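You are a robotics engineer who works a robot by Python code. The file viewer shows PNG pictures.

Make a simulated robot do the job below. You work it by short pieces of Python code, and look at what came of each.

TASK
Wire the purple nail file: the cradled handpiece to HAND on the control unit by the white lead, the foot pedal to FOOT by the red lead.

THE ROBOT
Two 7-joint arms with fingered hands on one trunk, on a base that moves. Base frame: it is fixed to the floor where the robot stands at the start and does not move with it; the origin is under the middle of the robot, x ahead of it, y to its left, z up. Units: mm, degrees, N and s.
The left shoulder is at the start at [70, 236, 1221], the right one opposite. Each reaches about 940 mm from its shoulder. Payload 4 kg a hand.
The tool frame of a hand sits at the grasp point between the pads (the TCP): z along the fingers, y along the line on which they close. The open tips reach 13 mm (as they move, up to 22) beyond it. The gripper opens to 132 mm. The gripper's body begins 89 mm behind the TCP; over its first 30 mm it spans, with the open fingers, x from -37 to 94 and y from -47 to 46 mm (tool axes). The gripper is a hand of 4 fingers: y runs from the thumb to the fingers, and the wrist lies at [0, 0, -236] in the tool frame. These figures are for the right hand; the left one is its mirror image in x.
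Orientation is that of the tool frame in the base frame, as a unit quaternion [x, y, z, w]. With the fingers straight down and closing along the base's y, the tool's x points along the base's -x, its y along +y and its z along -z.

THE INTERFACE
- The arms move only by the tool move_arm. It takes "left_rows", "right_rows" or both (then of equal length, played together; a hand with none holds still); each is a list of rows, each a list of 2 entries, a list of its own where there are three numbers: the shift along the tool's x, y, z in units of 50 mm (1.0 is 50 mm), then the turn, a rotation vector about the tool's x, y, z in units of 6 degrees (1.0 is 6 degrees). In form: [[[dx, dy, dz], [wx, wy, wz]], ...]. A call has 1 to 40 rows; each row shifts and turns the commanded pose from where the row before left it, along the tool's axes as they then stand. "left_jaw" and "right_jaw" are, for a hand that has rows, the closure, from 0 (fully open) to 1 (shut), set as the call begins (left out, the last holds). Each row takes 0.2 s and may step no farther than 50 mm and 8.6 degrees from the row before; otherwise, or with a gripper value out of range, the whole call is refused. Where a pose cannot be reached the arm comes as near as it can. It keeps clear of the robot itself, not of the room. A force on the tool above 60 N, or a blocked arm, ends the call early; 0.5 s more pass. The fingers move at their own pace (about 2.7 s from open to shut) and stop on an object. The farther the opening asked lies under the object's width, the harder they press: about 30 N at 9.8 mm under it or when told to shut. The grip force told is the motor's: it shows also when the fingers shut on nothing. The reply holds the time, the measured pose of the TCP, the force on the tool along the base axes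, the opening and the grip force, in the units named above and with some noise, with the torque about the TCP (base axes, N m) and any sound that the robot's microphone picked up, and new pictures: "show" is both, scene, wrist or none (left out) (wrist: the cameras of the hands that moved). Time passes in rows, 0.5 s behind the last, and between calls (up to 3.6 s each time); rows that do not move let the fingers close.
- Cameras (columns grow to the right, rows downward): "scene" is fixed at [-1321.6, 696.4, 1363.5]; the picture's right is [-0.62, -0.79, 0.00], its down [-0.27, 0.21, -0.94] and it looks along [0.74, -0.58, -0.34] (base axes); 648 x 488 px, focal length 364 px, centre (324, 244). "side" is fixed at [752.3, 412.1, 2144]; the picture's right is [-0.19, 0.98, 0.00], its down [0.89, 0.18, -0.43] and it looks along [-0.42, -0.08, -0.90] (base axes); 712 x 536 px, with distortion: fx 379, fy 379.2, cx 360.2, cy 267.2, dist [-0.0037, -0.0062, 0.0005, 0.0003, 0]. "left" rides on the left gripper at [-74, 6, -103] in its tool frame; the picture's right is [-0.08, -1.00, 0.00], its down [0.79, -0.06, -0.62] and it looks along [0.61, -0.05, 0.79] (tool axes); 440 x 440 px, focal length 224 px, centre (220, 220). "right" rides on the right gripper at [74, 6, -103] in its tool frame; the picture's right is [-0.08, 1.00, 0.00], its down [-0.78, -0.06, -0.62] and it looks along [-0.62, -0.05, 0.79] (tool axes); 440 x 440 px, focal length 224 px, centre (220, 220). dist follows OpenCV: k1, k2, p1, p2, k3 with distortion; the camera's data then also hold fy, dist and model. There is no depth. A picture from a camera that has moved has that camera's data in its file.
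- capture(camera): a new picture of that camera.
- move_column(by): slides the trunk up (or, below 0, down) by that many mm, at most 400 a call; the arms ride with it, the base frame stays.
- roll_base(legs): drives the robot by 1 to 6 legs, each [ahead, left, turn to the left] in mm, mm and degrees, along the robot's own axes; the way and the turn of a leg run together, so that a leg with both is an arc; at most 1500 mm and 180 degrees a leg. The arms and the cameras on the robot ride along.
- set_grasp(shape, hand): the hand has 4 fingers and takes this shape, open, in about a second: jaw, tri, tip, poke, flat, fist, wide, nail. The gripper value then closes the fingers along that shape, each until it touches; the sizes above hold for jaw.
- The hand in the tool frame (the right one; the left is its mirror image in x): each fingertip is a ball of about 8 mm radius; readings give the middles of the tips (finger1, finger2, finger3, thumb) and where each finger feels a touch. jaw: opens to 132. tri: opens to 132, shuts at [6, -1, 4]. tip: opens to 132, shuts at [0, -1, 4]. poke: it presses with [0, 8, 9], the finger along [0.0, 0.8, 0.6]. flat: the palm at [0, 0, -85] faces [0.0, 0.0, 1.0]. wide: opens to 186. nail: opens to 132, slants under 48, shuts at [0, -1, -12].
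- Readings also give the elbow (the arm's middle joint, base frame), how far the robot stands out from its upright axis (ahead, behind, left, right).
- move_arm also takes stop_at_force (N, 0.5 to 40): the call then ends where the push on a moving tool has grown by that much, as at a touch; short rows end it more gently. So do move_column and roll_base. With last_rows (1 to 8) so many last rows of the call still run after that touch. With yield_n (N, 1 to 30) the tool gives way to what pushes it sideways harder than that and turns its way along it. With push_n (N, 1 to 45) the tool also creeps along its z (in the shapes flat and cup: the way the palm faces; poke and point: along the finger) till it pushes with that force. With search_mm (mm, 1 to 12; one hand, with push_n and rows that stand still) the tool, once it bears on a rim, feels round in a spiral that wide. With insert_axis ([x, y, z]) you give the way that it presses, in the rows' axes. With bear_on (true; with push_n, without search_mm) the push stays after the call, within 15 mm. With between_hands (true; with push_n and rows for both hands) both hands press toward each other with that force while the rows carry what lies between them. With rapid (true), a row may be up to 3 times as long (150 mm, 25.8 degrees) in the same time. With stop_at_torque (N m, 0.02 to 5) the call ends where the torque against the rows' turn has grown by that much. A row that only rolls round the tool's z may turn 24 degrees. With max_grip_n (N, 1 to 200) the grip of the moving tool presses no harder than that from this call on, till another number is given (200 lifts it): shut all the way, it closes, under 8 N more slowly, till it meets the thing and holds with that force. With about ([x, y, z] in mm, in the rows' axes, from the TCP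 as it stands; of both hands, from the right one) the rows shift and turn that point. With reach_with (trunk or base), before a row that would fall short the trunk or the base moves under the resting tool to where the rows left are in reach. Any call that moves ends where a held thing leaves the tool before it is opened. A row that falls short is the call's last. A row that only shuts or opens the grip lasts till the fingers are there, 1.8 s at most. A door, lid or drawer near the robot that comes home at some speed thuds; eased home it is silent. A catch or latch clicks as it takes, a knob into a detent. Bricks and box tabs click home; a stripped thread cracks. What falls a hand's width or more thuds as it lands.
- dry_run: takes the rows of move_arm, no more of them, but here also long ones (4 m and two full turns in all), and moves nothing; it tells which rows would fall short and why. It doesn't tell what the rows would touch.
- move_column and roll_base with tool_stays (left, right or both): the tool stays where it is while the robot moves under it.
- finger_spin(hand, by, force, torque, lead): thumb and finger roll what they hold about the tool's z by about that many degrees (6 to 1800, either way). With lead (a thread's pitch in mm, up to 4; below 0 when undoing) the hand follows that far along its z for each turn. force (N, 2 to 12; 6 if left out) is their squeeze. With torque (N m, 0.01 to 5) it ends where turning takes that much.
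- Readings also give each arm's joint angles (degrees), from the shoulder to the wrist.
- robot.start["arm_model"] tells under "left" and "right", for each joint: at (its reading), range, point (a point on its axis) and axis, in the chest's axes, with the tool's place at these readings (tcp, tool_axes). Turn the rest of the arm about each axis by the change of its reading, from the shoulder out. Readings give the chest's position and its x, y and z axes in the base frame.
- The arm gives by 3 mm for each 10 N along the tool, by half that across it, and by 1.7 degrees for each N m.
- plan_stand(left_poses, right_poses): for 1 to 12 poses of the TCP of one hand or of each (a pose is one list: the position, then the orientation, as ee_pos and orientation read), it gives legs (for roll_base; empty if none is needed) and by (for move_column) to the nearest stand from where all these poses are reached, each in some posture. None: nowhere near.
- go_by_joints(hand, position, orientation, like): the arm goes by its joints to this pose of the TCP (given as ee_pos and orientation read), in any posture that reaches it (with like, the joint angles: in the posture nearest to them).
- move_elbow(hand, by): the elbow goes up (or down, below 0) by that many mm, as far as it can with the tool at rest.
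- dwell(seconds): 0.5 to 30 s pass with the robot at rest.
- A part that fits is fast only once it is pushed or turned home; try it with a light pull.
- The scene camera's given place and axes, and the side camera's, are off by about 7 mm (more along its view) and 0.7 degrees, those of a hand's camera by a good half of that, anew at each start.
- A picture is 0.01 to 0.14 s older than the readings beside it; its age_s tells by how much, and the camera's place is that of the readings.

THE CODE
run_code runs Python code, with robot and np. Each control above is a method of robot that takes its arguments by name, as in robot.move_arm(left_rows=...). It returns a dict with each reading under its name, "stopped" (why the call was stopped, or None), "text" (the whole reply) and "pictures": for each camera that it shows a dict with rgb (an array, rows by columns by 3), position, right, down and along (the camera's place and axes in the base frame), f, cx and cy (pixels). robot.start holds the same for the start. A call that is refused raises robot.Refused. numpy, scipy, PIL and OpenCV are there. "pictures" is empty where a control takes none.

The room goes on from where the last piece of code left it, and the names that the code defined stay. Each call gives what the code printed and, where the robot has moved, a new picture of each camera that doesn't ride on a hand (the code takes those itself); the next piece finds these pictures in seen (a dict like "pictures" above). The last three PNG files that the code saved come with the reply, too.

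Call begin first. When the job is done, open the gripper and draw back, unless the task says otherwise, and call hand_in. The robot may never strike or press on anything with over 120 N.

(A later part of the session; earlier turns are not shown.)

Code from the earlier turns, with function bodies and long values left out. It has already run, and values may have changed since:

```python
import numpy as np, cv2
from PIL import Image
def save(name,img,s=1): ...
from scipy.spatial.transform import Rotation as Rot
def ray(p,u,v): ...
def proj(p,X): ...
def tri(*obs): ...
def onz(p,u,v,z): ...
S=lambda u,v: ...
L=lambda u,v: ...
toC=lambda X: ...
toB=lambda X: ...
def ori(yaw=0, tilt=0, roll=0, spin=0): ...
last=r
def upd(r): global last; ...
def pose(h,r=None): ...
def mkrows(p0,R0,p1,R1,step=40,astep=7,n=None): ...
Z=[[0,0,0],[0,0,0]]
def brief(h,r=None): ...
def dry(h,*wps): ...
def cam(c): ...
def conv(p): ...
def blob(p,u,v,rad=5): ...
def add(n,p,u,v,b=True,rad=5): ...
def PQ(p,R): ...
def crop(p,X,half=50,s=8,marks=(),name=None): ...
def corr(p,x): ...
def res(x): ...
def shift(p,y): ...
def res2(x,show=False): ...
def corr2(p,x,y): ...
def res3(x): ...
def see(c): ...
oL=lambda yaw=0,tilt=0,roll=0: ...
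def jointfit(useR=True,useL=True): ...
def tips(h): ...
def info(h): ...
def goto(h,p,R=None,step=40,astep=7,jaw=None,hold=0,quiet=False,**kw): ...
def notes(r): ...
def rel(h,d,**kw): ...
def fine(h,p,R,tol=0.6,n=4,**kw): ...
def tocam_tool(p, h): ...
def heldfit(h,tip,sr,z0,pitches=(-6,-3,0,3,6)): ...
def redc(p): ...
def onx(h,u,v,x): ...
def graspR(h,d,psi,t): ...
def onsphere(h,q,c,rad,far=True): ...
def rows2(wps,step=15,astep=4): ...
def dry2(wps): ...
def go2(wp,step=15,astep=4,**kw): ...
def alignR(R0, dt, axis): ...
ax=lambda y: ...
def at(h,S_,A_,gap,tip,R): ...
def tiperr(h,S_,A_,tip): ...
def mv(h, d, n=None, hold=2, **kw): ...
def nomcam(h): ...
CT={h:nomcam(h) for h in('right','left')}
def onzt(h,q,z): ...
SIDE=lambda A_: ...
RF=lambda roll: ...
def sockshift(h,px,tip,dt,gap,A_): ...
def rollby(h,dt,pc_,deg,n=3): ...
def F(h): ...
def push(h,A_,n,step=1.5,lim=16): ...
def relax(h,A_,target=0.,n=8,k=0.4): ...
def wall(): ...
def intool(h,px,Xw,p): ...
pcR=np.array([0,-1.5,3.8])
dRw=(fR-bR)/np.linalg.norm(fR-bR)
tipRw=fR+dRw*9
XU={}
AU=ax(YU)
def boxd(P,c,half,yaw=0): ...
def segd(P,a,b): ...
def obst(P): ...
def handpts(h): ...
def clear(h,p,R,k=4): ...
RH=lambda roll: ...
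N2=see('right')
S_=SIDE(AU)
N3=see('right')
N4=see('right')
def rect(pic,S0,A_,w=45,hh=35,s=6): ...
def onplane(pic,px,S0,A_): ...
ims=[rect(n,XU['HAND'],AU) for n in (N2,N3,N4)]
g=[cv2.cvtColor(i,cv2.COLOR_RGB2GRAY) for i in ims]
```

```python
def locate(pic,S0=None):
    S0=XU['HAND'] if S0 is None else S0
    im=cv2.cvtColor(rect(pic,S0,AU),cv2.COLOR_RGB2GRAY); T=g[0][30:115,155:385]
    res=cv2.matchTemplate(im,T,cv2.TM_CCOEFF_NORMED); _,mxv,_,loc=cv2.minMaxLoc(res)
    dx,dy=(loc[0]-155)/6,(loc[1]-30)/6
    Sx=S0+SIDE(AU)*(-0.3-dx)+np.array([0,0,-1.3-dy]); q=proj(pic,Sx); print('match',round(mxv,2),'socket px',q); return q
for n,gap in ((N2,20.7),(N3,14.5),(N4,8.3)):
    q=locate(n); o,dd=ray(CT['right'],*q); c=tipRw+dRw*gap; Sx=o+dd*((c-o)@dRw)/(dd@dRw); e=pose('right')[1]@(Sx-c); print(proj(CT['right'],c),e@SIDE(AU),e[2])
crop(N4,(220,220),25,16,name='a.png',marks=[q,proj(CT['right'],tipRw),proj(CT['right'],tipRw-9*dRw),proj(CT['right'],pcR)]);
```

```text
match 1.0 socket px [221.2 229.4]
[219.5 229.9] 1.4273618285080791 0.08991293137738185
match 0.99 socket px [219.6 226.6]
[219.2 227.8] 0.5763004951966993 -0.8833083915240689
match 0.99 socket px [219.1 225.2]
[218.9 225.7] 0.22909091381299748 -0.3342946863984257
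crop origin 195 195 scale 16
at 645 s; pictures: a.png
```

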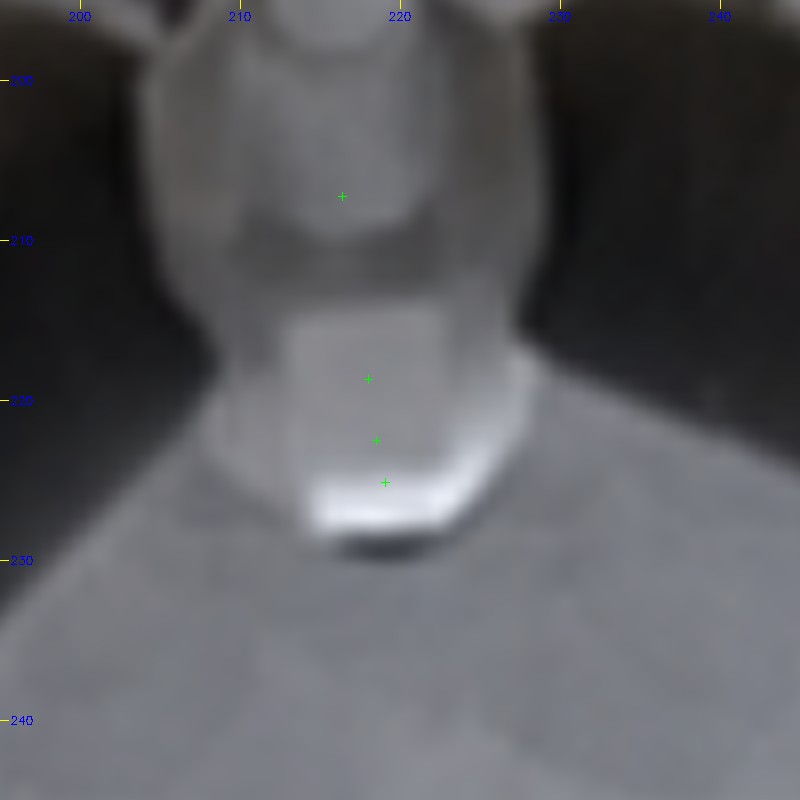

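```python
def align_now(gap):
    n=see('right'); q=locate(n); o,dd=ray(CT['right'],*q); c=tipRw+dRw*gap; Sx=o+dd*((c-o)@dRw)/(dd@dRw); e=pose('right')[1]@(Sx-c)
    print('  need left/up',round(e@SIDE(AU),1),round(e[2],1)); return n,e
push('right',AU,2,step=2,lim=4)
rollby('right',dRw,pcR,-1.5)
N5,e=align_now(4)
push('right',AU,2,step=1.5,lim=4)
tiperr('right',XU['HAND'],AU,tipRw)
N6,e=align_now(1)
Image.fromarray(cv2.resize(N6['rgb'],None,fx=2,fy=2,interpolation=cv2.INTER_CUBIC)).save('b.png')
```

```text
0 s 706.5 F along/left/up [0.4 0.5 0.1] gf 19.7 touch [[0.3, 4.8, 4.7], [-0.6, -7.6, 3.8]] other [-0.2  0.8  0.1] None
1 s 709.9 F along/left/up [ 0.   0.7 -1.2] gf 20.1 touch [[0.3, 4.5, 4.2], [0.1, -8.1, 3.3]] other [-0.4 -0.4 -0.3] None
right t 648.0 p [704.8  72.6 843.9] z [0.542, 0.265, -0.798] y [-0.131, 0.964, 0.231] F [-0.   0.4 -1. ] T [0.02, 0.01, 0.03] open 9.6 gf 19.7 elb [ 467.5 -209.2 1303.1] stop None
match 0.98 socket px [219.8 223.5]
  need left/up 0.9 -0.2
0 s 709.0 F along/left/up [ 0.2 -0.5 -0.6] gf 20.0 touch [[0.7, 5.1, 4.6], [-0.1, -8.1, 2.8]] other [-0.5  0.6 -0.5] None
1 s 712.9 F along/left/up [-0.1  0.1 -0.5] gf 19.6 touch [[-0.1, 5.2, 4.0], [0.2, -7.8, 3.0]] other [ 0.1 -0.2 -1.1] None
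  tip along/left/up [-0.9  0.6 -1.1]
match 0.96 socket px [219.1 222.6]
  need left/up 0.4 -0.1
at 650 s; pictures: scene, side, b.png
```

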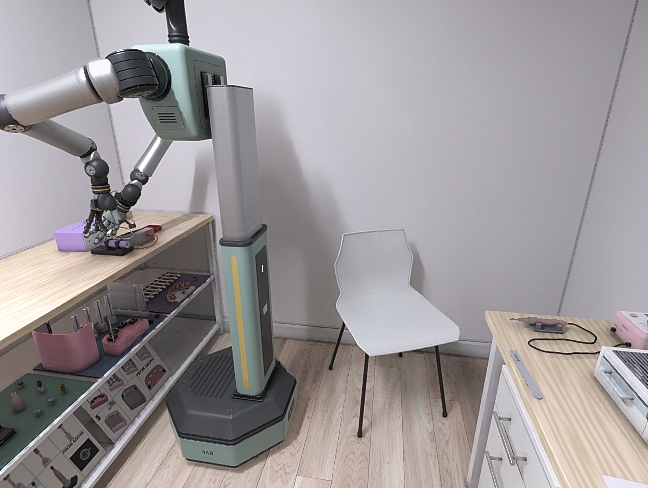

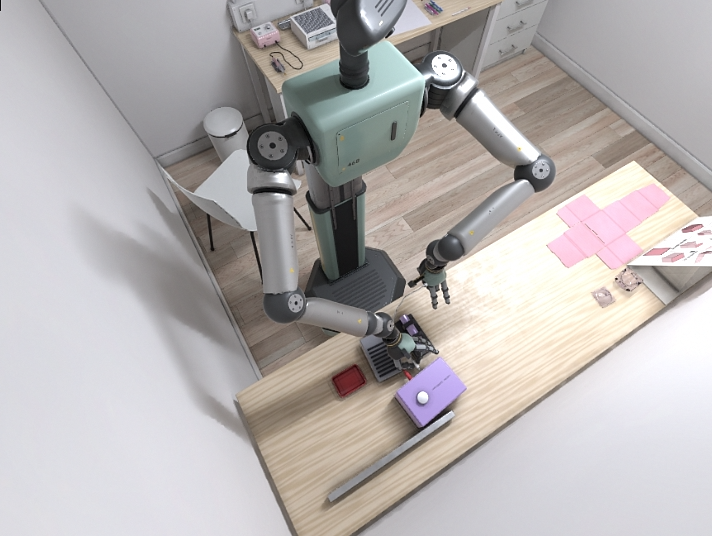

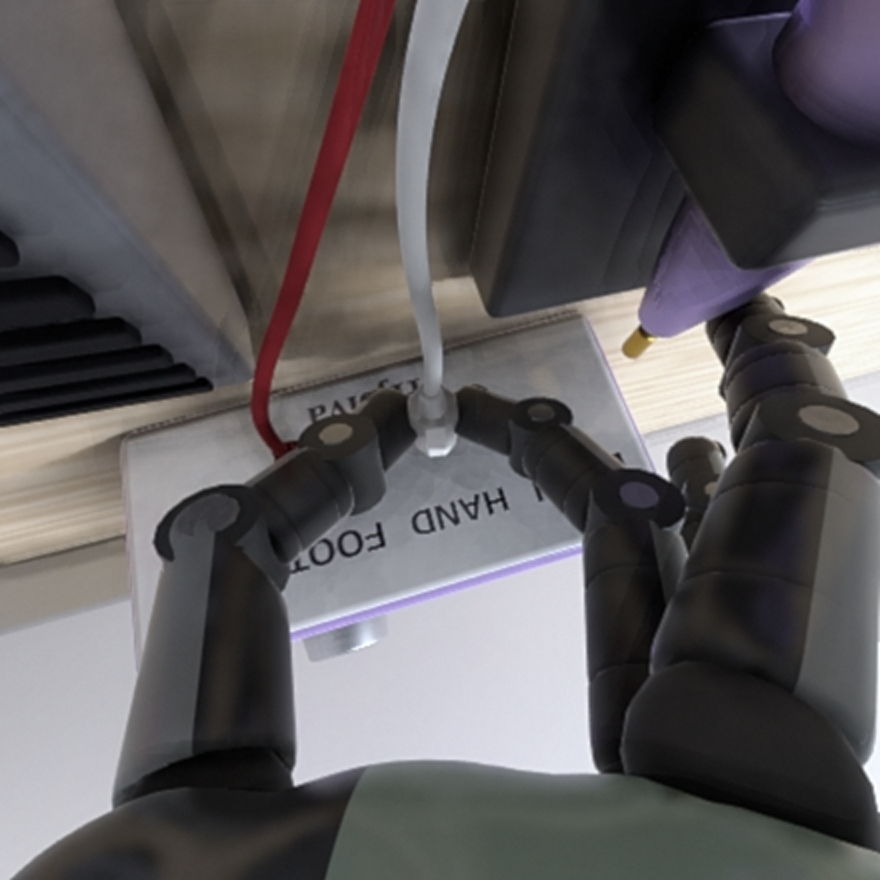

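```python
mv('right',SIDE(AU)*0.4,n=1,hold=1)
push('right',AU,4,step=1.5,lim=5)
tiperr('right',XU['HAND'],AU,tipRw); brief('right'); print(clear('right',*pose('right')))
N7,e=align_now(-4)
Image.fromarray(cv2.resize(N7['rgb'],None,fx=2,fy=2,interpolation=cv2.INTER_CUBIC)).save('b.png')
```

```text
0 s 712.7 F along/left/up [ 0.2 -0.1  0.2] gf 19.6 touch [[-0.1, 4.4, 4.6], [0.4, -8.3, 2.6]] other [-1.   0.4 -0.8] None
1 s 713.8 F along/left/up [-0.9 -0.   0.8] gf 20.2 touch [[-0.7, 5.6, 3.9], [-0.2, -8.0, 3.5]] other [0.4 0.  0.3] None
2 s 715.6 F along/left/up [0.9 0.  0.4] gf 19.8 touch [[0.3, 5.1, 3.6], [-0.3, -7.6, 2.3]] other [-0.5  0.  -0.2] None
3 s 716.8 F along/left/up [ 0.7 -1.1 -0.3] gf 19.8 touch [[0.0, 5.9, 4.0], [0.5, -8.0, 2.7]] other [-0.3 -0.4 -1. ] None
  tip along/left/up [ 3.   0.4 -1. ]
right t 654.0 p [713.   74.4 844.3] z [0.541, 0.266, -0.798] y [-0.13, 0.964, 0.233] F [ 0.8 -1.  -0.3] T [-0.03, -0.03, 0.01] open 9.6 gf 19.8 elb [ 472.3 -203.5 1303.1] stop None
[(-0.5, 'thumb', 'red'), (3.0, 'rear', 'cone'), (4.9, 'front', 'unit'), (6.7, 'rear', 'bit')]
match 0.97 socket px [219.2 220. ]
  need left/up 0.8 -0.4
at 654 s; pictures: scene, side, b.png
```

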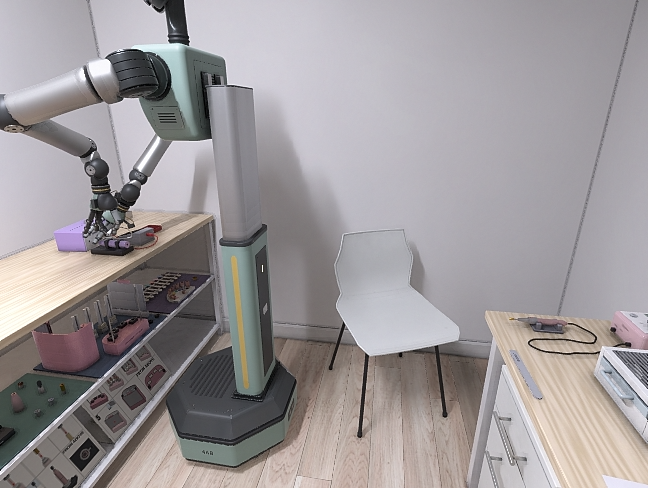

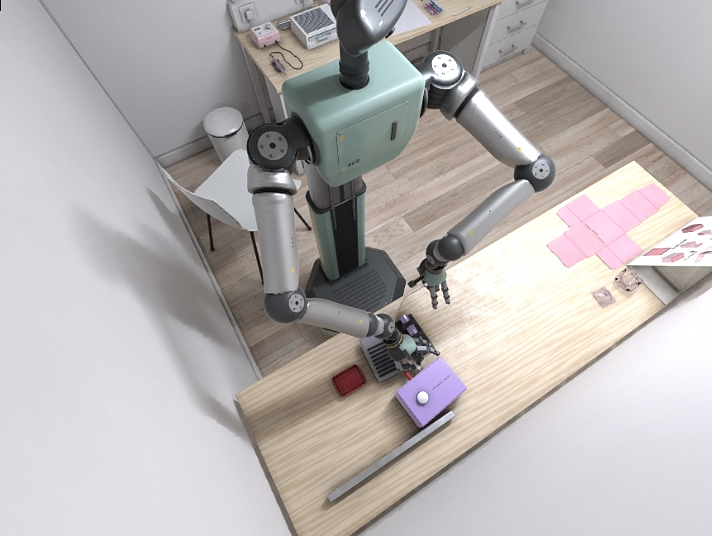

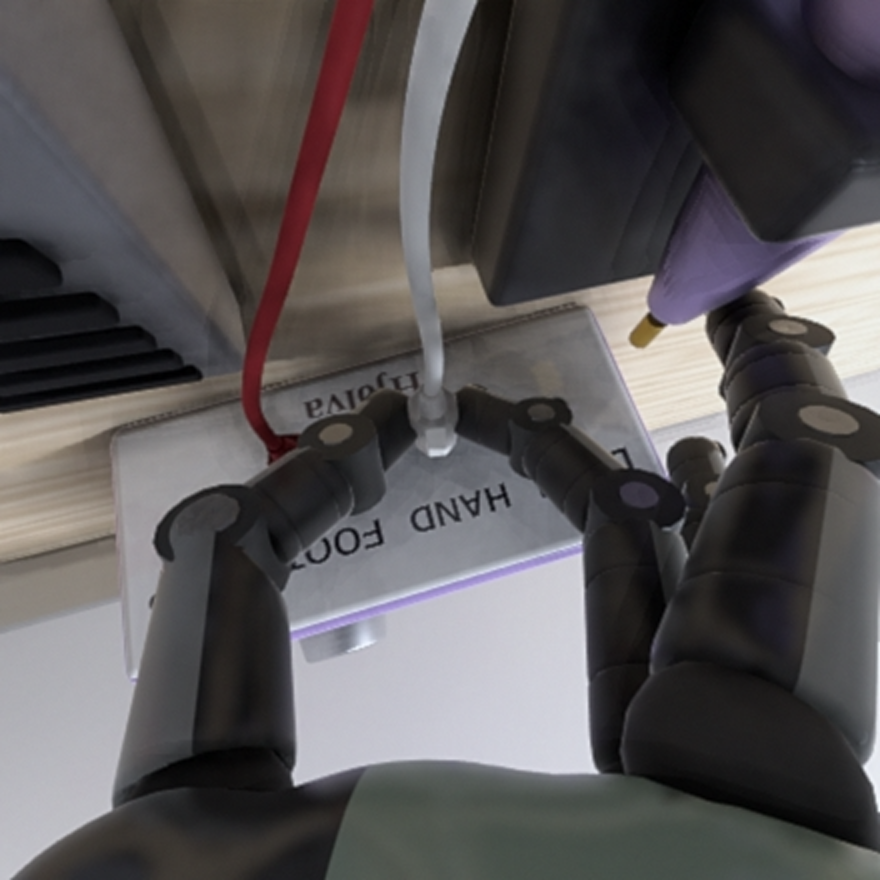

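```python
rollby('right',dRw,pcR,-1.5)
push('right',AU,5,step=1.3,lim=6)
tiperr('right',XU['HAND'],AU,tipRw); brief('right'); print(clear('right',*pose('right')))
N8,e=align_now(-7)
Image.fromarray(cv2.resize(N8['rgb'],None,fx=2,fy=2,interpolation=cv2.INTER_CUBIC)).save('b.png')
```

```text
right t 655.1 p [713.1  74.7 844. ] z [0.546, 0.244, -0.802] y [-0.13, 0.97, 0.206] F [0.1 0.  0. ] T [-0.01, 0.01, 0.02] open 9.6 gf 19.9 elb [ 476.3 -201.5 1301.8] stop None
0 s 718.0 F along/left/up [-0.4 -0.3  0.5] gf 20.0 touch [[0.5, 5.0, 4.1], [0.8, -7.3, 3.1]] other [-0.1 -0.4  0.9] None
1 s 719.9 F along/left/up [-1.5  1.4 -1.3] gf 19.6 touch [[-0.3, 4.3, 3.8], [0.5, -7.5, 3.0]] other [ 0.7  0.3 -0.4] None
2 s 720.5 F along/left/up [-2.   1.3 -2.4] gf 19.9 touch [[0.0, 4.1, 3.8], [-0.2, -7.8, 2.7]] other [-0.3 -0.4 -0.8] None
3 s 721.6 F along/left/up [-3.4  0.5 -0.8] gf 19.8 touch [[0.0, 4.7, 3.9], [0.3, -6.8, 3.6]] other [-0.6 -0.1 -0.8] None
4 s 722.3 F along/left/up [-5.3  0.7 -0.9] gf 20.4 touch [[0.3, 4.7, 3.9], [-29.3, 75.1, 6.9], [1.0, -7.8, 3.3]] other [ 0.4 -0.2 -0.4] None
  tip along/left/up [ 8.5  1.9 -0.7]
right t 660.3 p [718.2  76.4 844.6] z [0.541, 0.245, -0.804] y [-0.135, 0.969, 0.204] F [-5.4  0.2 -0.9] T [-0.02, 0.02, 0.05] open 9.7 gf 20.4 elb [ 475.7 -196.1 1301.8] stop None
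[(0.0, 'thumb', 'red'), (2.0, 'front', 'unit'), (4.0, 'rear', 'cone'), (6.5, 'rear', 'bit')]
match 0.95 socket px [217.8 218.1]
  need left/up 0.1 -1.1
at 660 s; pictures: scene, side, b.png
```

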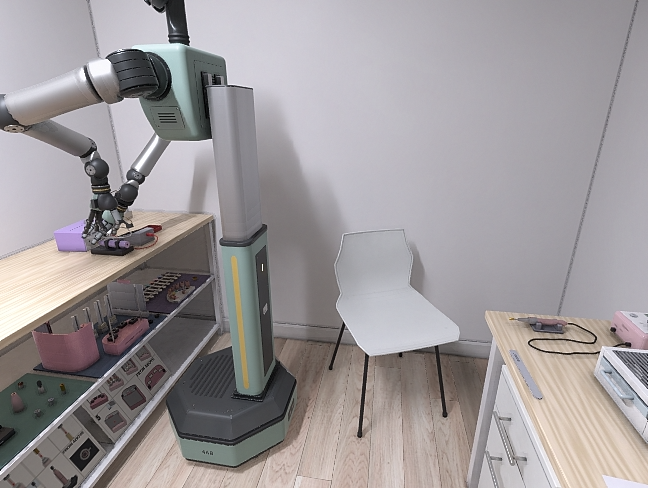

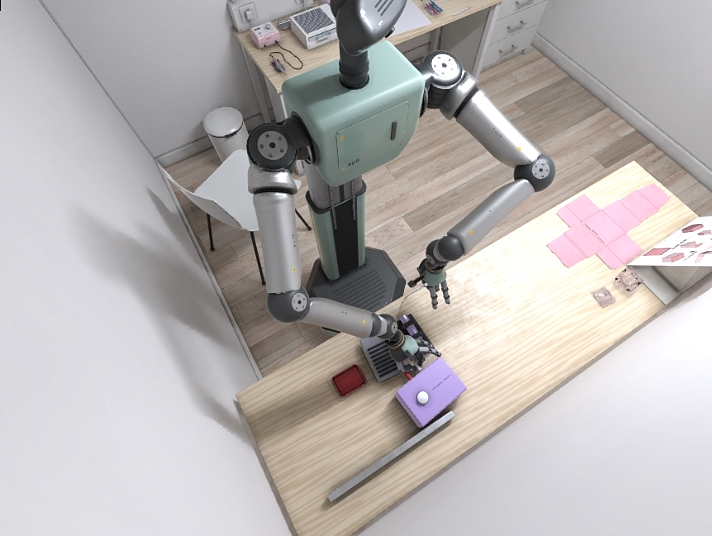

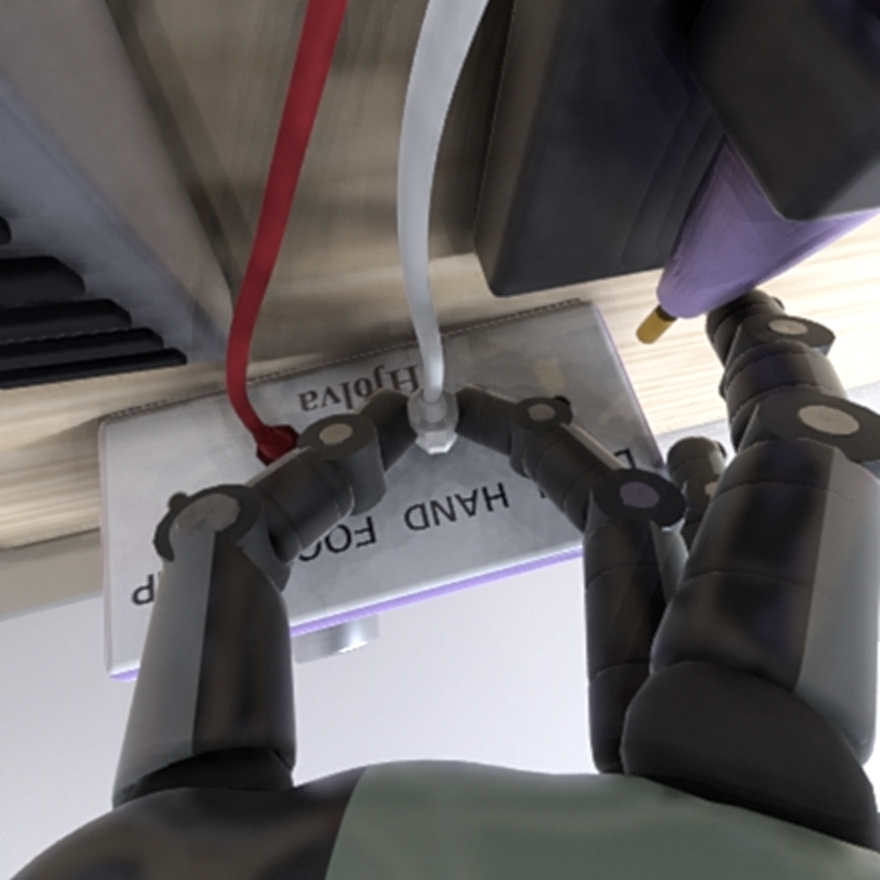

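```python
p,R=pose('right'); piv=p+R@(tipRw-9*dRw)
for yw in (0,1.5,3):
  for rl in (0,-1.5,-3):
    for pt in (0,4):
      Q=Rot.from_rotvec([0,0,np.radians(yw)]).as_matrix()@Rot.from_rotvec(AU*np.radians(rl)).as_matrix()
      R2=Q@R; p2=piv+Q@(p-piv)
      c=p2+R2@pcR; Q2=Rot.from_rotvec(R2[:,1]*np.radians(pt)).as_matrix(); R2=Q2@R2; p2=c+Q2@(p2-c)
      print(yw,rl,pt,'z',R2[:,2].round(2),clear('right',p2+AU*2,R2))
crop(N8,(220,215),30,13,name='a.png');
```

```text
0 0 0 z [ 0.5  0.2 -0.8] [(-0.2, 'thumb', 'red'), (0.4, 'front', 'unit'), (4.2, 'rear', 'cone'), (6.6, 'rear', 'bit')]
0 0 4 z [ 0.5  0.2 -0.8] [(-0.6, 'front', 'unit'), (0.7, 'thumb', 'red'), (5.5, 'rear', 'cone'), (7.8, 'rear', 'bit')]
0 -1.5 0 z [ 0.5  0.2 -0.8] [(0.8, 'front', 'unit'), (0.9, 'thumb', 'red'), (3.1, 'rear', 'cone'), (5.5, 'rear', 'bit')]
0 -1.5 4 z [ 0.5  0.2 -0.8] [(-0.2, 'front', 'unit'), (1.8, 'thumb', 'red'), (4.3, 'rear', 'cone'), (6.7, 'rear', 'bit')]
0 -3 0 z [ 0.6  0.2 -0.8] [(1.3, 'front', 'unit'), (1.9, 'thumb', 'red'), (2.0, 'rear', 'cone'), (4.5, 'rear', 'bit')]
0 -3 4 z [ 0.5  0.2 -0.8] [(0.3, 'front', 'unit'), (2.8, 'thumb', 'red'), (3.2, 'rear', 'cone'), (5.6, 'rear', 'bit')]
1.5 0 0 z [ 0.5  0.3 -0.8] [(-0.7, 'thumb', 'red'), (1.8, 'front', 'unit'), (3.1, 'rear', 'cone'), (5.6, 'rear', 'bit')]
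1.5 0 4 z [ 0.5  0.3 -0.8] [(0.3, 'thumb', 'red'), (0.9, 'front', 'unit'), (4.3, 'rear', 'cone'), (6.7, 'rear', 'bit')]
1.5 -1.5 0 z [ 0.5  0.2 -0.8] [(0.4, 'thumb', 'red'), (1.9, 'rear', 'cone'), (2.3, 'front', 'unit'), (4.4, 'rear', 'bit')]
1.5 -1.5 4 z [ 0.5  0.2 -0.8] [(1.3, 'front', 'unit'), (1.4, 'thumb', 'red'), (3.2, 'rear', 'cone'), (5.6, 'rear', 'bit')]
1.5 -3 0 z [ 0.5  0.2 -0.8] [(0.7, 'rear', 'cone'), (1.4, 'thumb', 'red'), (2.8, 'front', 'unit'), (3.3, 'rear', 'bit')]
1.5 -3 4 z [ 0.5  0.2 -0.8] [(1.7, 'front', 'unit'), (2.0, 'rear', 'cone'), (2.3, 'thumb', 'red'), (4.5, 'rear', 'bit')]
3 0 0 z [ 0.5  0.3 -0.8] [(-1.1, 'thumb', 'red'), (1.9, 'rear', 'cone'), (3.2, 'front', 'unit'), (4.6, 'rear', 'bit')]
3 0 4 z [ 0.5  0.3 -0.8] [(-0.1, 'thumb', 'red'), (2.5, 'front', 'unit'), (3.2, 'rear', 'cone'), (5.7, 'rear', 'bit')]
3 -1.5 0 z [ 0.5  0.2 -0.8] [(-0.0, 'thumb', 'red'), (0.6, 'rear', 'cone'), (3.5, 'rear', 'bit'), (3.7, 'front', 'unit')]
3 -1.5 4 z [ 0.5  0.2 -0.8] [(0.9, 'thumb', 'red'), (2.0, 'rear', 'cone'), (2.9, 'front', 'unit'), (4.5, 'rear', 'bit')]
3 -3 0 z [ 0.5  0.2 -0.8] [(-0.6, 'rear', 'cone'), (1.0, 'thumb', 'red'), (2.2, 'rear', 'bit'), (4.1, 'front', 'unit')]
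3 -3 4 z [ 0.5  0.2 -0.8] [(0.7, 'rear', 'cone'), (1.8, 'thumb', 'red'), (3.3, 'front', 'unit'), (3.4, 'rear', 'bit')]
crop origin 190 185 scale 13
at 660 s; pictures: a.png
```

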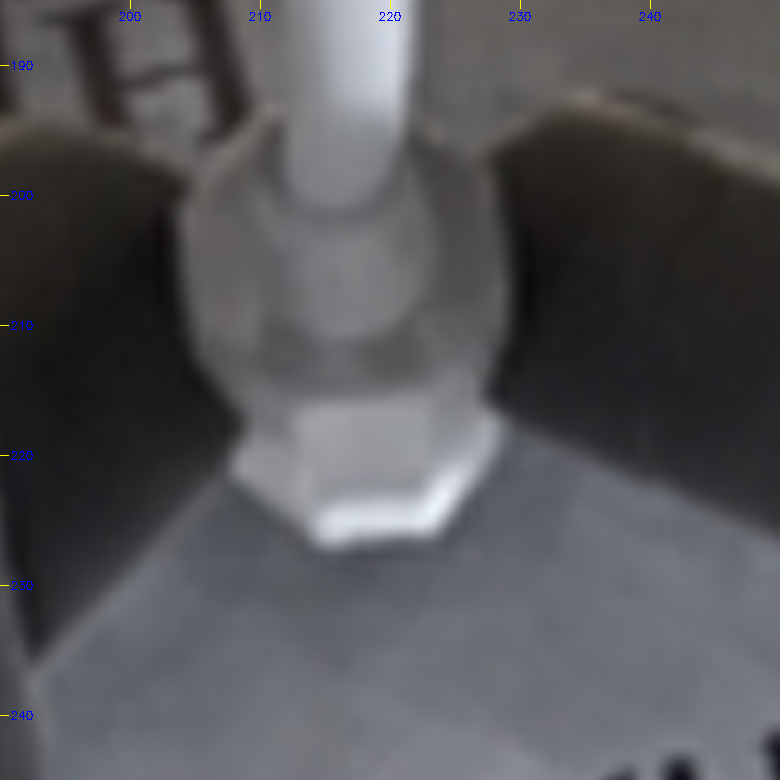

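```python
def turnabout(h,rv,about,n=3,shift=(0,0,0)):
    _,R=pose(h); w=R.T@np.array(rv,float); sh=R.T@np.array(shift,float)
    rows=[[list(map(float,sh/n/50)),list(map(float,w/n/6))]]*n+[Z]*3
    r=upd(robot.move_arm(**{h+'_rows':rows},about=list(map(float,about)))); notes(r); brief(h); print('  touch',[t for t in (r.get(h+'_touch') or []) if t])
turnabout('right',np.array([0,0,1.5])-2*AU,tipRw-9*dRw,shift=[0,0,-0.8])
push('right',AU,4,step=1.0,lim=9.5)
tiperr('right',XU['HAND'],AU,tipRw); brief('right')
N9,e=align_now(-8)
Image.fromarray(cv2.resize(N9['rgb'],None,fx=2,fy=2,interpolation=cv2.INTER_CUBIC)).save('b.png'); crop(N9,(220,215),30,13,name='a.png');
```

```text
right t 661.6 p [718.5  74.9 844.2] z [0.539, 0.236, -0.808] y [-0.16, 0.971, 0.176] F [-4.1  1.6 -1.3] T [-0.02, 0.04, 0.05] open 9.7 gf 19.8 elb [ 478.1 -194.6 1303.8] stop None
  touch [[-0.7, 5.1, 4.4], [-0.3, -8.4, 3.2]]
0 s 724.7 F along/left/up [-5.5 -0.1 -0.6] gf 20.3 touch [[0.0, 5.5, 3.4], [0.1, -7.7, 3.0]] other [ 0.   0.5 -0.2] None
1 s 725.2 F along/left/up [-7.1  1.   0.5] gf 20.1 touch [[-0.3, 5.2, 3.7], [-0.3, -8.2, 3.4]] other [-0.3 -0.1 -0.4] None
2 s 725.3 F along/left/up [-7.3  0.2  0.3] gf 20.1 touch [[0.1, 4.2, 4.6], [0.5, -8.6, 2.7]] other [-0.1 -0.1 -0.5] None
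3 s 725.4 F along/left/up [-7.5  1.2 -1. ] gf 20.0 touch [[0.0, 5.1, 3.7], [-0.4, -8.1, 2.9]] other [0.5 0.2 0.1] None
  tip along/left/up [11.6  0.4 -1.6]
right t 665.2 p [721.6  74.4 843.8] z [0.537, 0.233, -0.811] y [-0.16, 0.972, 0.173] F [-7.6  0.4 -1. ] T [0.03, 0.03, 0.02] open 10.0 gf 20.0 elb [ 476.8 -193.8 1303.2] stop None
match 0.95 socket px [218.4 219.1]
  need left/up 0.2 0.0
crop origin 190 185 scale 13
at 665 s; pictures: scene, side, b.png, a.png
```

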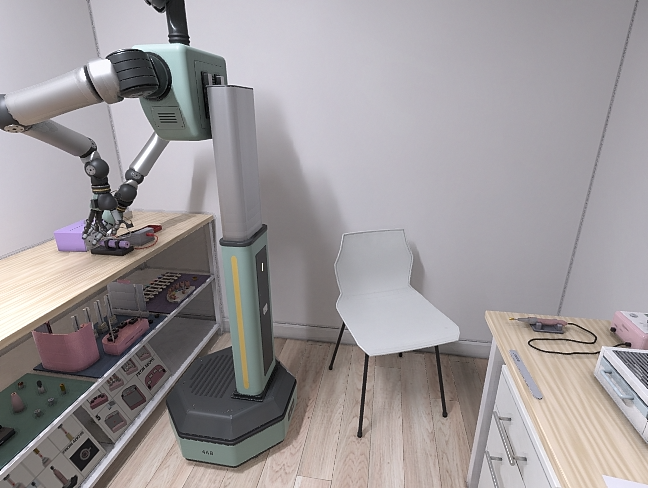

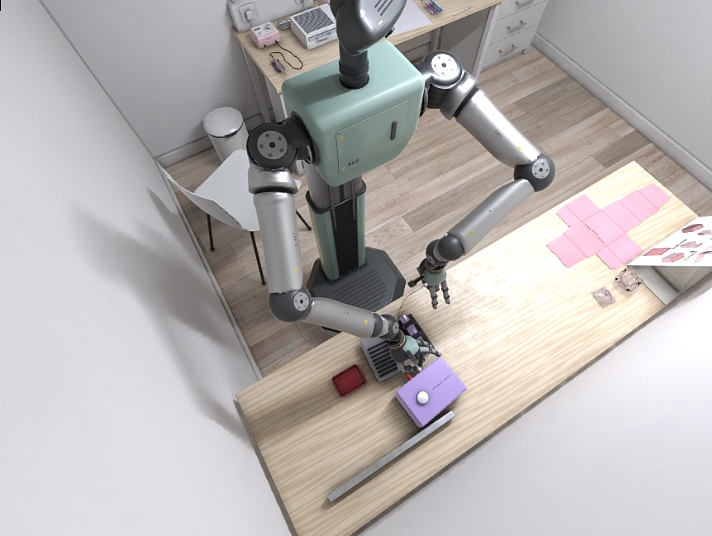

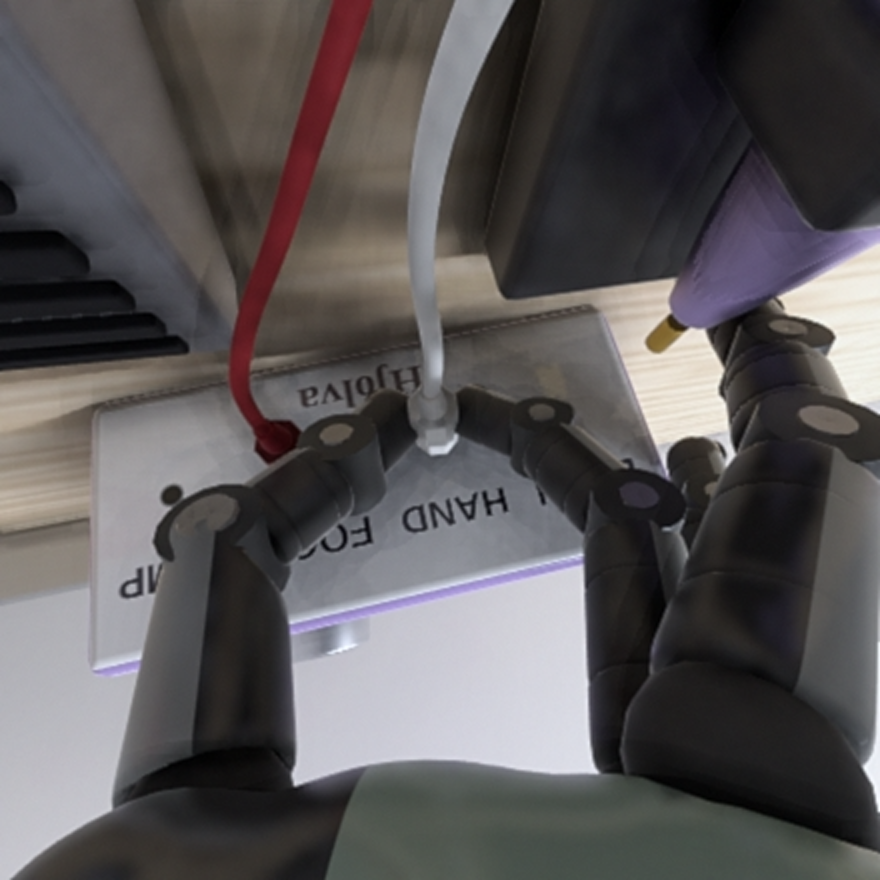

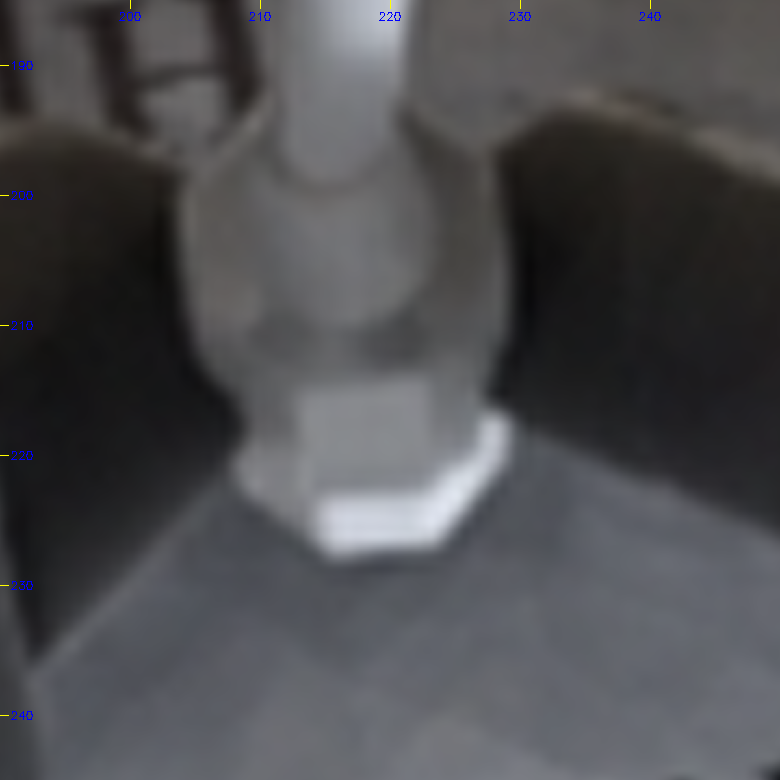

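```python
r=upd(robot.move_arm(right_rows=[Z]*4,max_grip_n=30)); notes(r); brief('right'); print(r['right_fingertips'] if 'right_fingertips' in r else [k for k in r.keys()])
push('right',AU,3,step=1.0,lim=11)
tiperr('right',XU['HAND'],AU,tipRw); brief('right')
N10,e=align_now(-9)
Image.fromarray(cv2.resize(N10['rgb'],None,fx=2,fy=2,interpolation=cv2.INTER_CUBIC)).save('b.png'); crop(N10,(220,215),30,13,name='a.png');
```

```text
right t 666.1 p [721.7  74.5 843.8] z [0.537, 0.233, -0.811] y [-0.16, 0.972, 0.173] F [-7.5 -0.1 -1.2] T [0.02, 0.06, -0.01] open 10.0 gf 30.3 elb [ 476.8 -193.8 1303.2] stop None
[[22.1, 78.2, 2.6], [0.5, 10.1, 4.1], [-21.9, 77.7, 3.4], [0.1, -14.1, 1.9]]
0 s 724.7 F along/left/up [-8.9  1.8 -0.3] gf 29.9 touch [[0.1, 5.2, 3.3], [-28.6, 75.2, 6.0], [0.0, -7.2, 2.9]] other [0.3 0.1 0.4] None
1 s 726.1 F along/left/up [-7.5  2.3 -0.8] gf 30.2 touch [[-0.7, 5.6, 4.3], [-29.1, 75.7, 6.9], [-0.9, -7.5, 3.1]] other [ 0.  -0.4 -1.2] None
2 s 728.4 F along/left/up [-8.7  1.3  0.7] gf 29.9 touch [[-0.1, 5.6, 3.8], [-29.2, 75.3, 6.2], [0.2, -6.4, 2.9]] other [ 0.2 -0.1  0.1] None
  tip along/left/up [14.6  1.5 -2.1]
right t 668.8 p [724.4  75.7 843.3] z [0.535, 0.236, -0.811] y [-0.163, 0.971, 0.175] F [-8.8  0.4  0.7] T [0.0, 0.0, 0.05] open 10.0 gf 29.9 elb [ 478.9 -193.5 1301.4] stop None
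match 0.93 socket px [218.9 219. ]
  need left/up 0.5 0.3
crop origin 190 185 scale 13
at 669 s; pictures: scene, side, b.png, a.png
```

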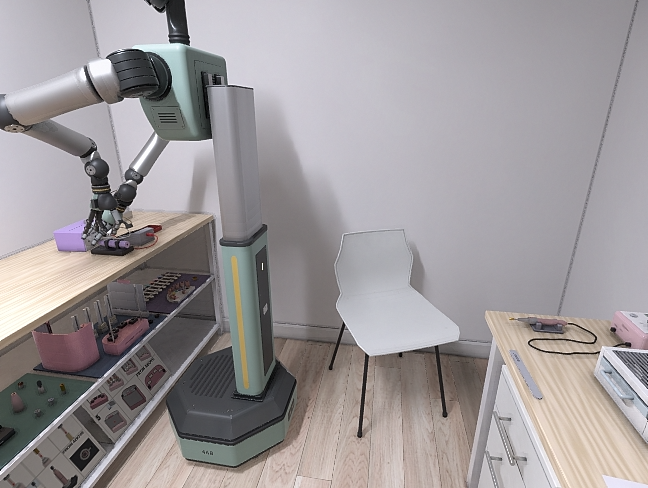

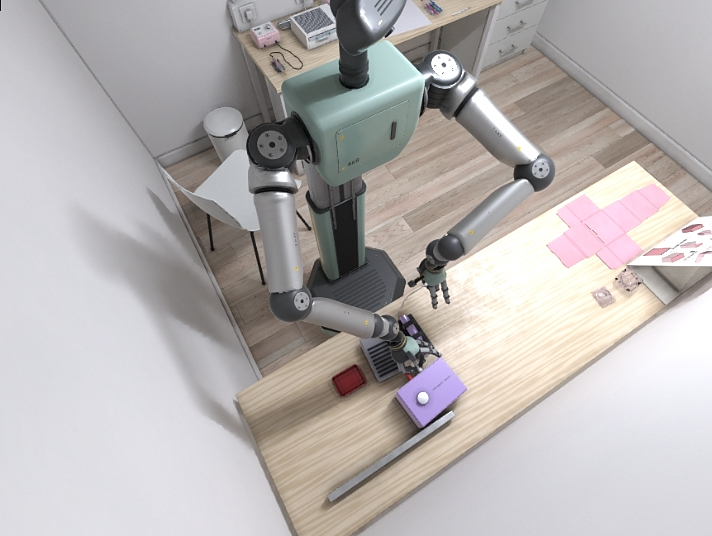

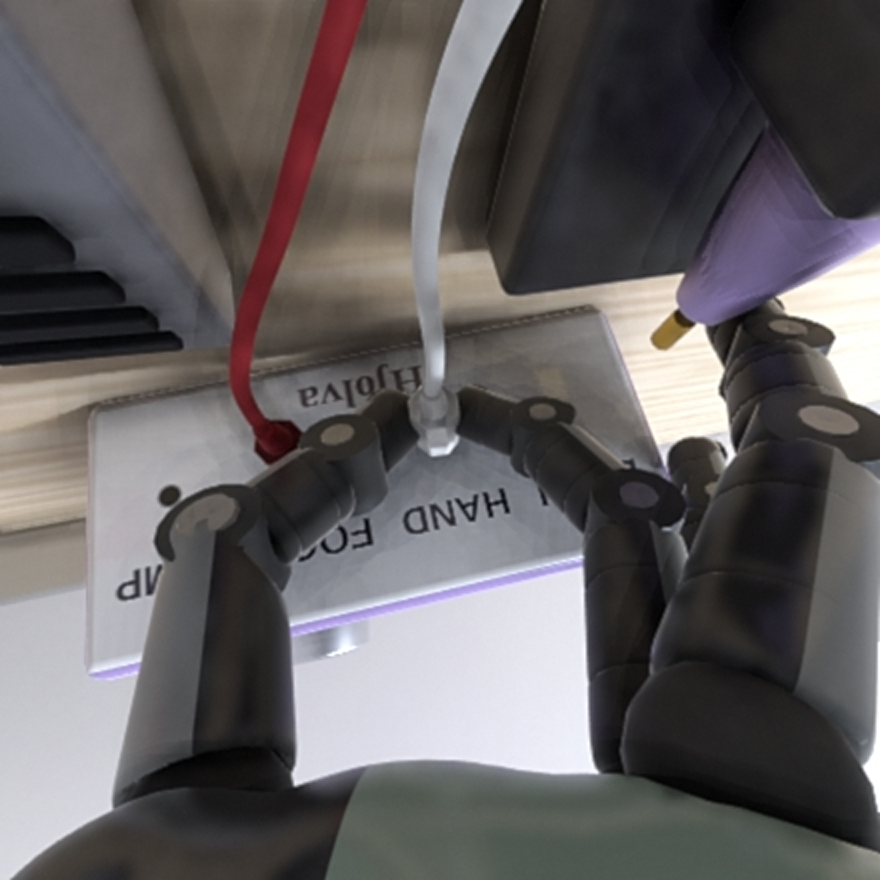

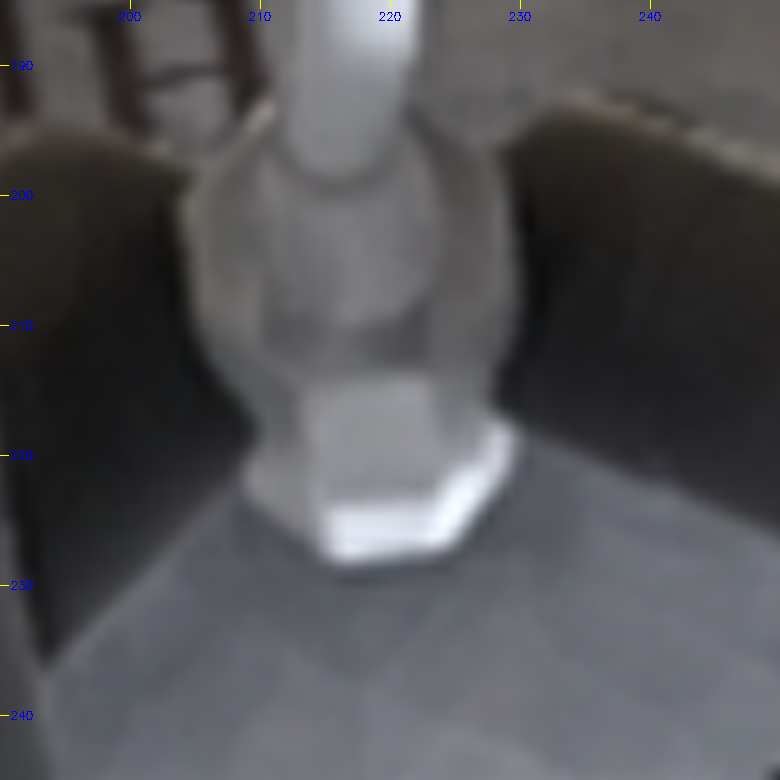

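```python
relax('right',AU,0.)
brief('right'); print(last.get('right_touch'))
N11=see('right')
# fit the panel's shift and turn against N7 (unit at its old place)
from scipy.optimize import minimize
def rectg(pic,S0,A_):
    im=rect(pic,S0,A_,w=115,hh=48,s=2); return cv2.cvtColor(im,cv2.COLOR_RGB2GRAY).astype(np.float32)
def handmask(pic,S0,A_):
    m=np.full((440,440,3),255,np.uint8)
    poly=np.array([[50,440],[55,330],[72,245],[125,215],[185,190],[200,150],[235,150],[245,188],[290,195],[345,225],[350,140],[440,140],[440,440]])
    cv2.fillPoly(m,[poly],(0,0,0)); 
    hole=np.array([[150,320],[150,290],[198,250],[215,235],[250,240],[285,270],[285,300]]); cv2.fillPoly(m,[hole],(255,255,255))
    q=dict(pic); q['rgb']=m; return rect(q,S0,A_,w=115,hh=48,s=2)[...,0]>250
def hp(im): return cv2.GaussianBlur(im,(0,0),1.2)-cv2.GaussianBlur(im,(0,0),6)
ref=hp(rectg(N7,XU['HAND'],AU)); mref=handmask(N7,XU['HAND'],AU); mref[:, :2*(115-72)]=False; mref[:4]=False; mref[-12:]=False; mref[:,-14:]=False
def fitunit(pic,x0=(0,0,0,0)):
    def cost(x):
        A2=ax(5.7+x[3]); S0=XU['HAND']+AU*x[0]+SIDE(AU)*x[1]+np.array([0,0,x[2]])
        im=hp(rectg(pic,S0,A2)); m=mref&handmask(pic,S0,A2)
        a,b=ref[m],im[m]; return -float((a*b).sum()/np.sqrt((a*a).sum()*(b*b).sum()))
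    r=minimize(cost,x0,method='Nelder-Mead',options=dict(initial_simplex=np.vstack([x0,np.array(x0)+np.eye(4)*1.5]),xatol=.03,fatol=1e-5))
    S0=XU['HAND']+AU*r.x[0]+SIDE(AU)*r.x[1]+np.array([0,0,r.x[2]])
    Rm=np.array([pic['right'],pic['down'],pic['along']]); sc=Rm@(S0-pic['position']); c=CT['right']; St=c['position']+np.array([c['right'],c['down'],c['along']]).T@sc
    print('shift along/left/up, turn',r.x,'corr',round(-r.fun,2),'socket in tool',St,'from pinch',round((St-pcR)@dRw,1)); return r.x
for n in (N6,N8,N9,N10,N11): x=fitunit(n,(0,0,0,0) if n in () else (1.,0,0,0))
Image.fromarray(cv2.resize(N11['rgb'],None,fx=2,fy=2,interpolation=cv2.INTER_CUBIC)).save('b.png'); crop(N11,(220,215),30,13,name='a.png');
```

```text
relax right F [-0.9  0.8 -1.6] s 727.7
right t 671.7 p [723.7  76.3 842.8] z [0.542, 0.233, -0.807] y [-0.16, 0.972, 0.173] F [-0.9  0.8 -1.6] T [-0.03, -0.0, 0.05] open 10.0 gf 30.3 elb [ 480.5 -192.3 1300.9] stop None
[None, [-0.4, 5.8, 4.7], None, [-0.2, -6.2, 3.0]]
shift along/left/up, turn [ 0.2  0.4  0.5 -0.1] corr 0.95 socket in tool [-27.5  -1.4  21.6] from pinch 32.8
shift along/left/up, turn [-0.2  0.4  1.1  0. ] corr 0.92 socket in tool [-18.7  -1.7  15.4] from pinch 21.9
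shift along/left/up, turn [-0.7  0.1  0.5  0.1] corr 0.94 socket in tool [-18.1  -1.3  13.7] from pinch 20.5
shift along/left/up, turn [ 1.6  1.5 -0.4  0. ] corr 0.94 socket in tool [-17.6  -0.9  12.8] from pinch 19.6
shift along/left/up, turn [ 1.5  0.4 -0.9 -0.2] corr 0.94 socket in tool [-17.5  -1.3  13.5] from pinch 19.9
crop origin 190 185 scale 13
at 672 s; pictures: scene, side, b.png, a.png
```

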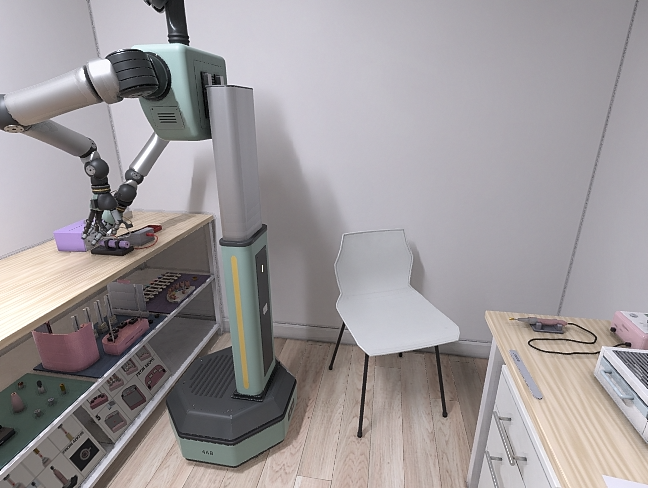

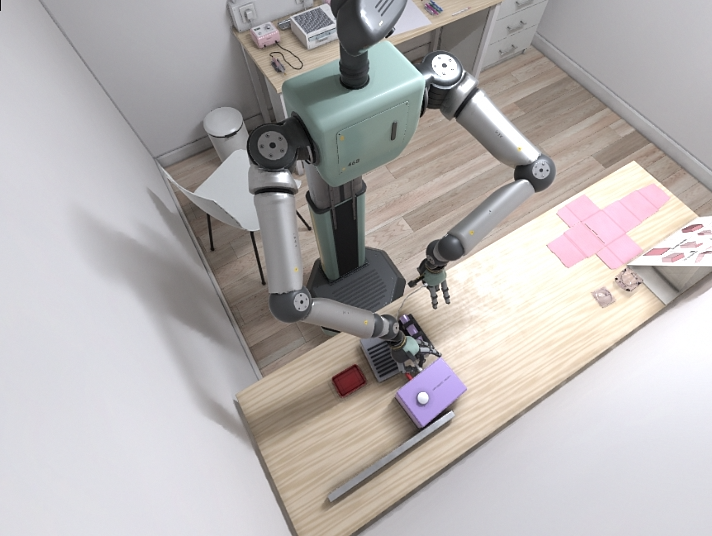

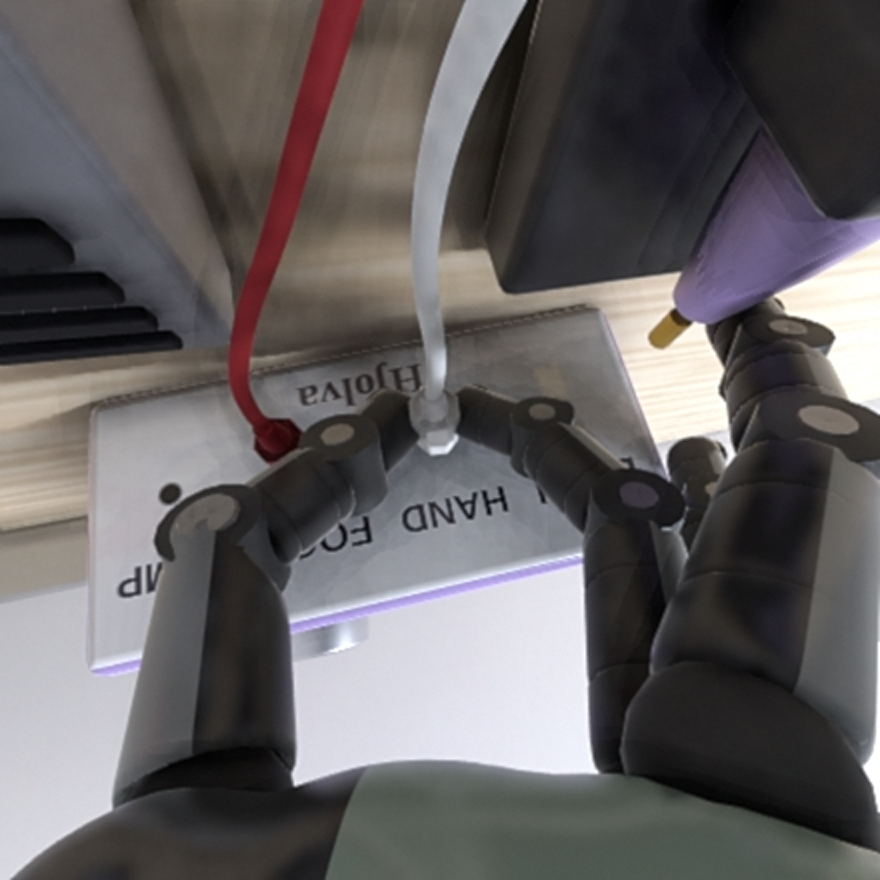

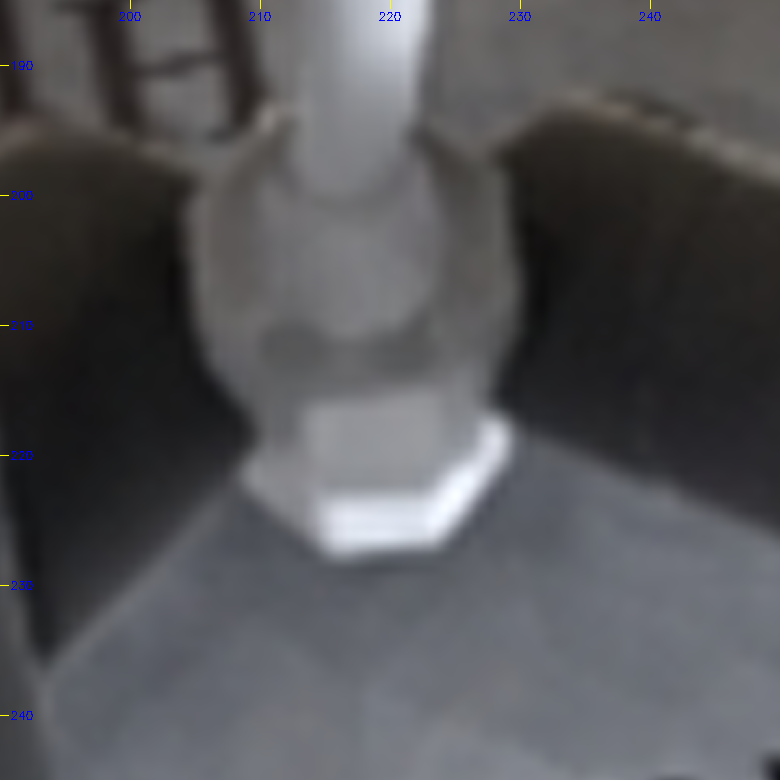

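```python
for i in range(4):
    r=mv('right',-AU*0.8,n=1,hold=5); f=toC(r['right_wrist_force']); print(i,'s',round(pose('right')[0]@AU,1),'F along/left/up',np.array([f@AU,f@SIDE(AU),f[2]]))
    if f@AU>3.5: break
N12=see('right'); fitunit(N12,(1.,0,0,0))
crop(N12,(220,215),30,13,name='a.png');
```

```text
0 s 727.4 F along/left/up [ 2.7  1.5 -1.4]
1 s 727.3 F along/left/up [ 4.   1.4 -1.3]
shift along/left/up, turn [ 1.4  0.4 -0.8 -0.2] corr 0.94 socket in tool [-17.6  -1.3  13.9] from pinch 20.2
crop origin 190 185 scale 13
at 674 s; pictures: scene, side, a.png
```

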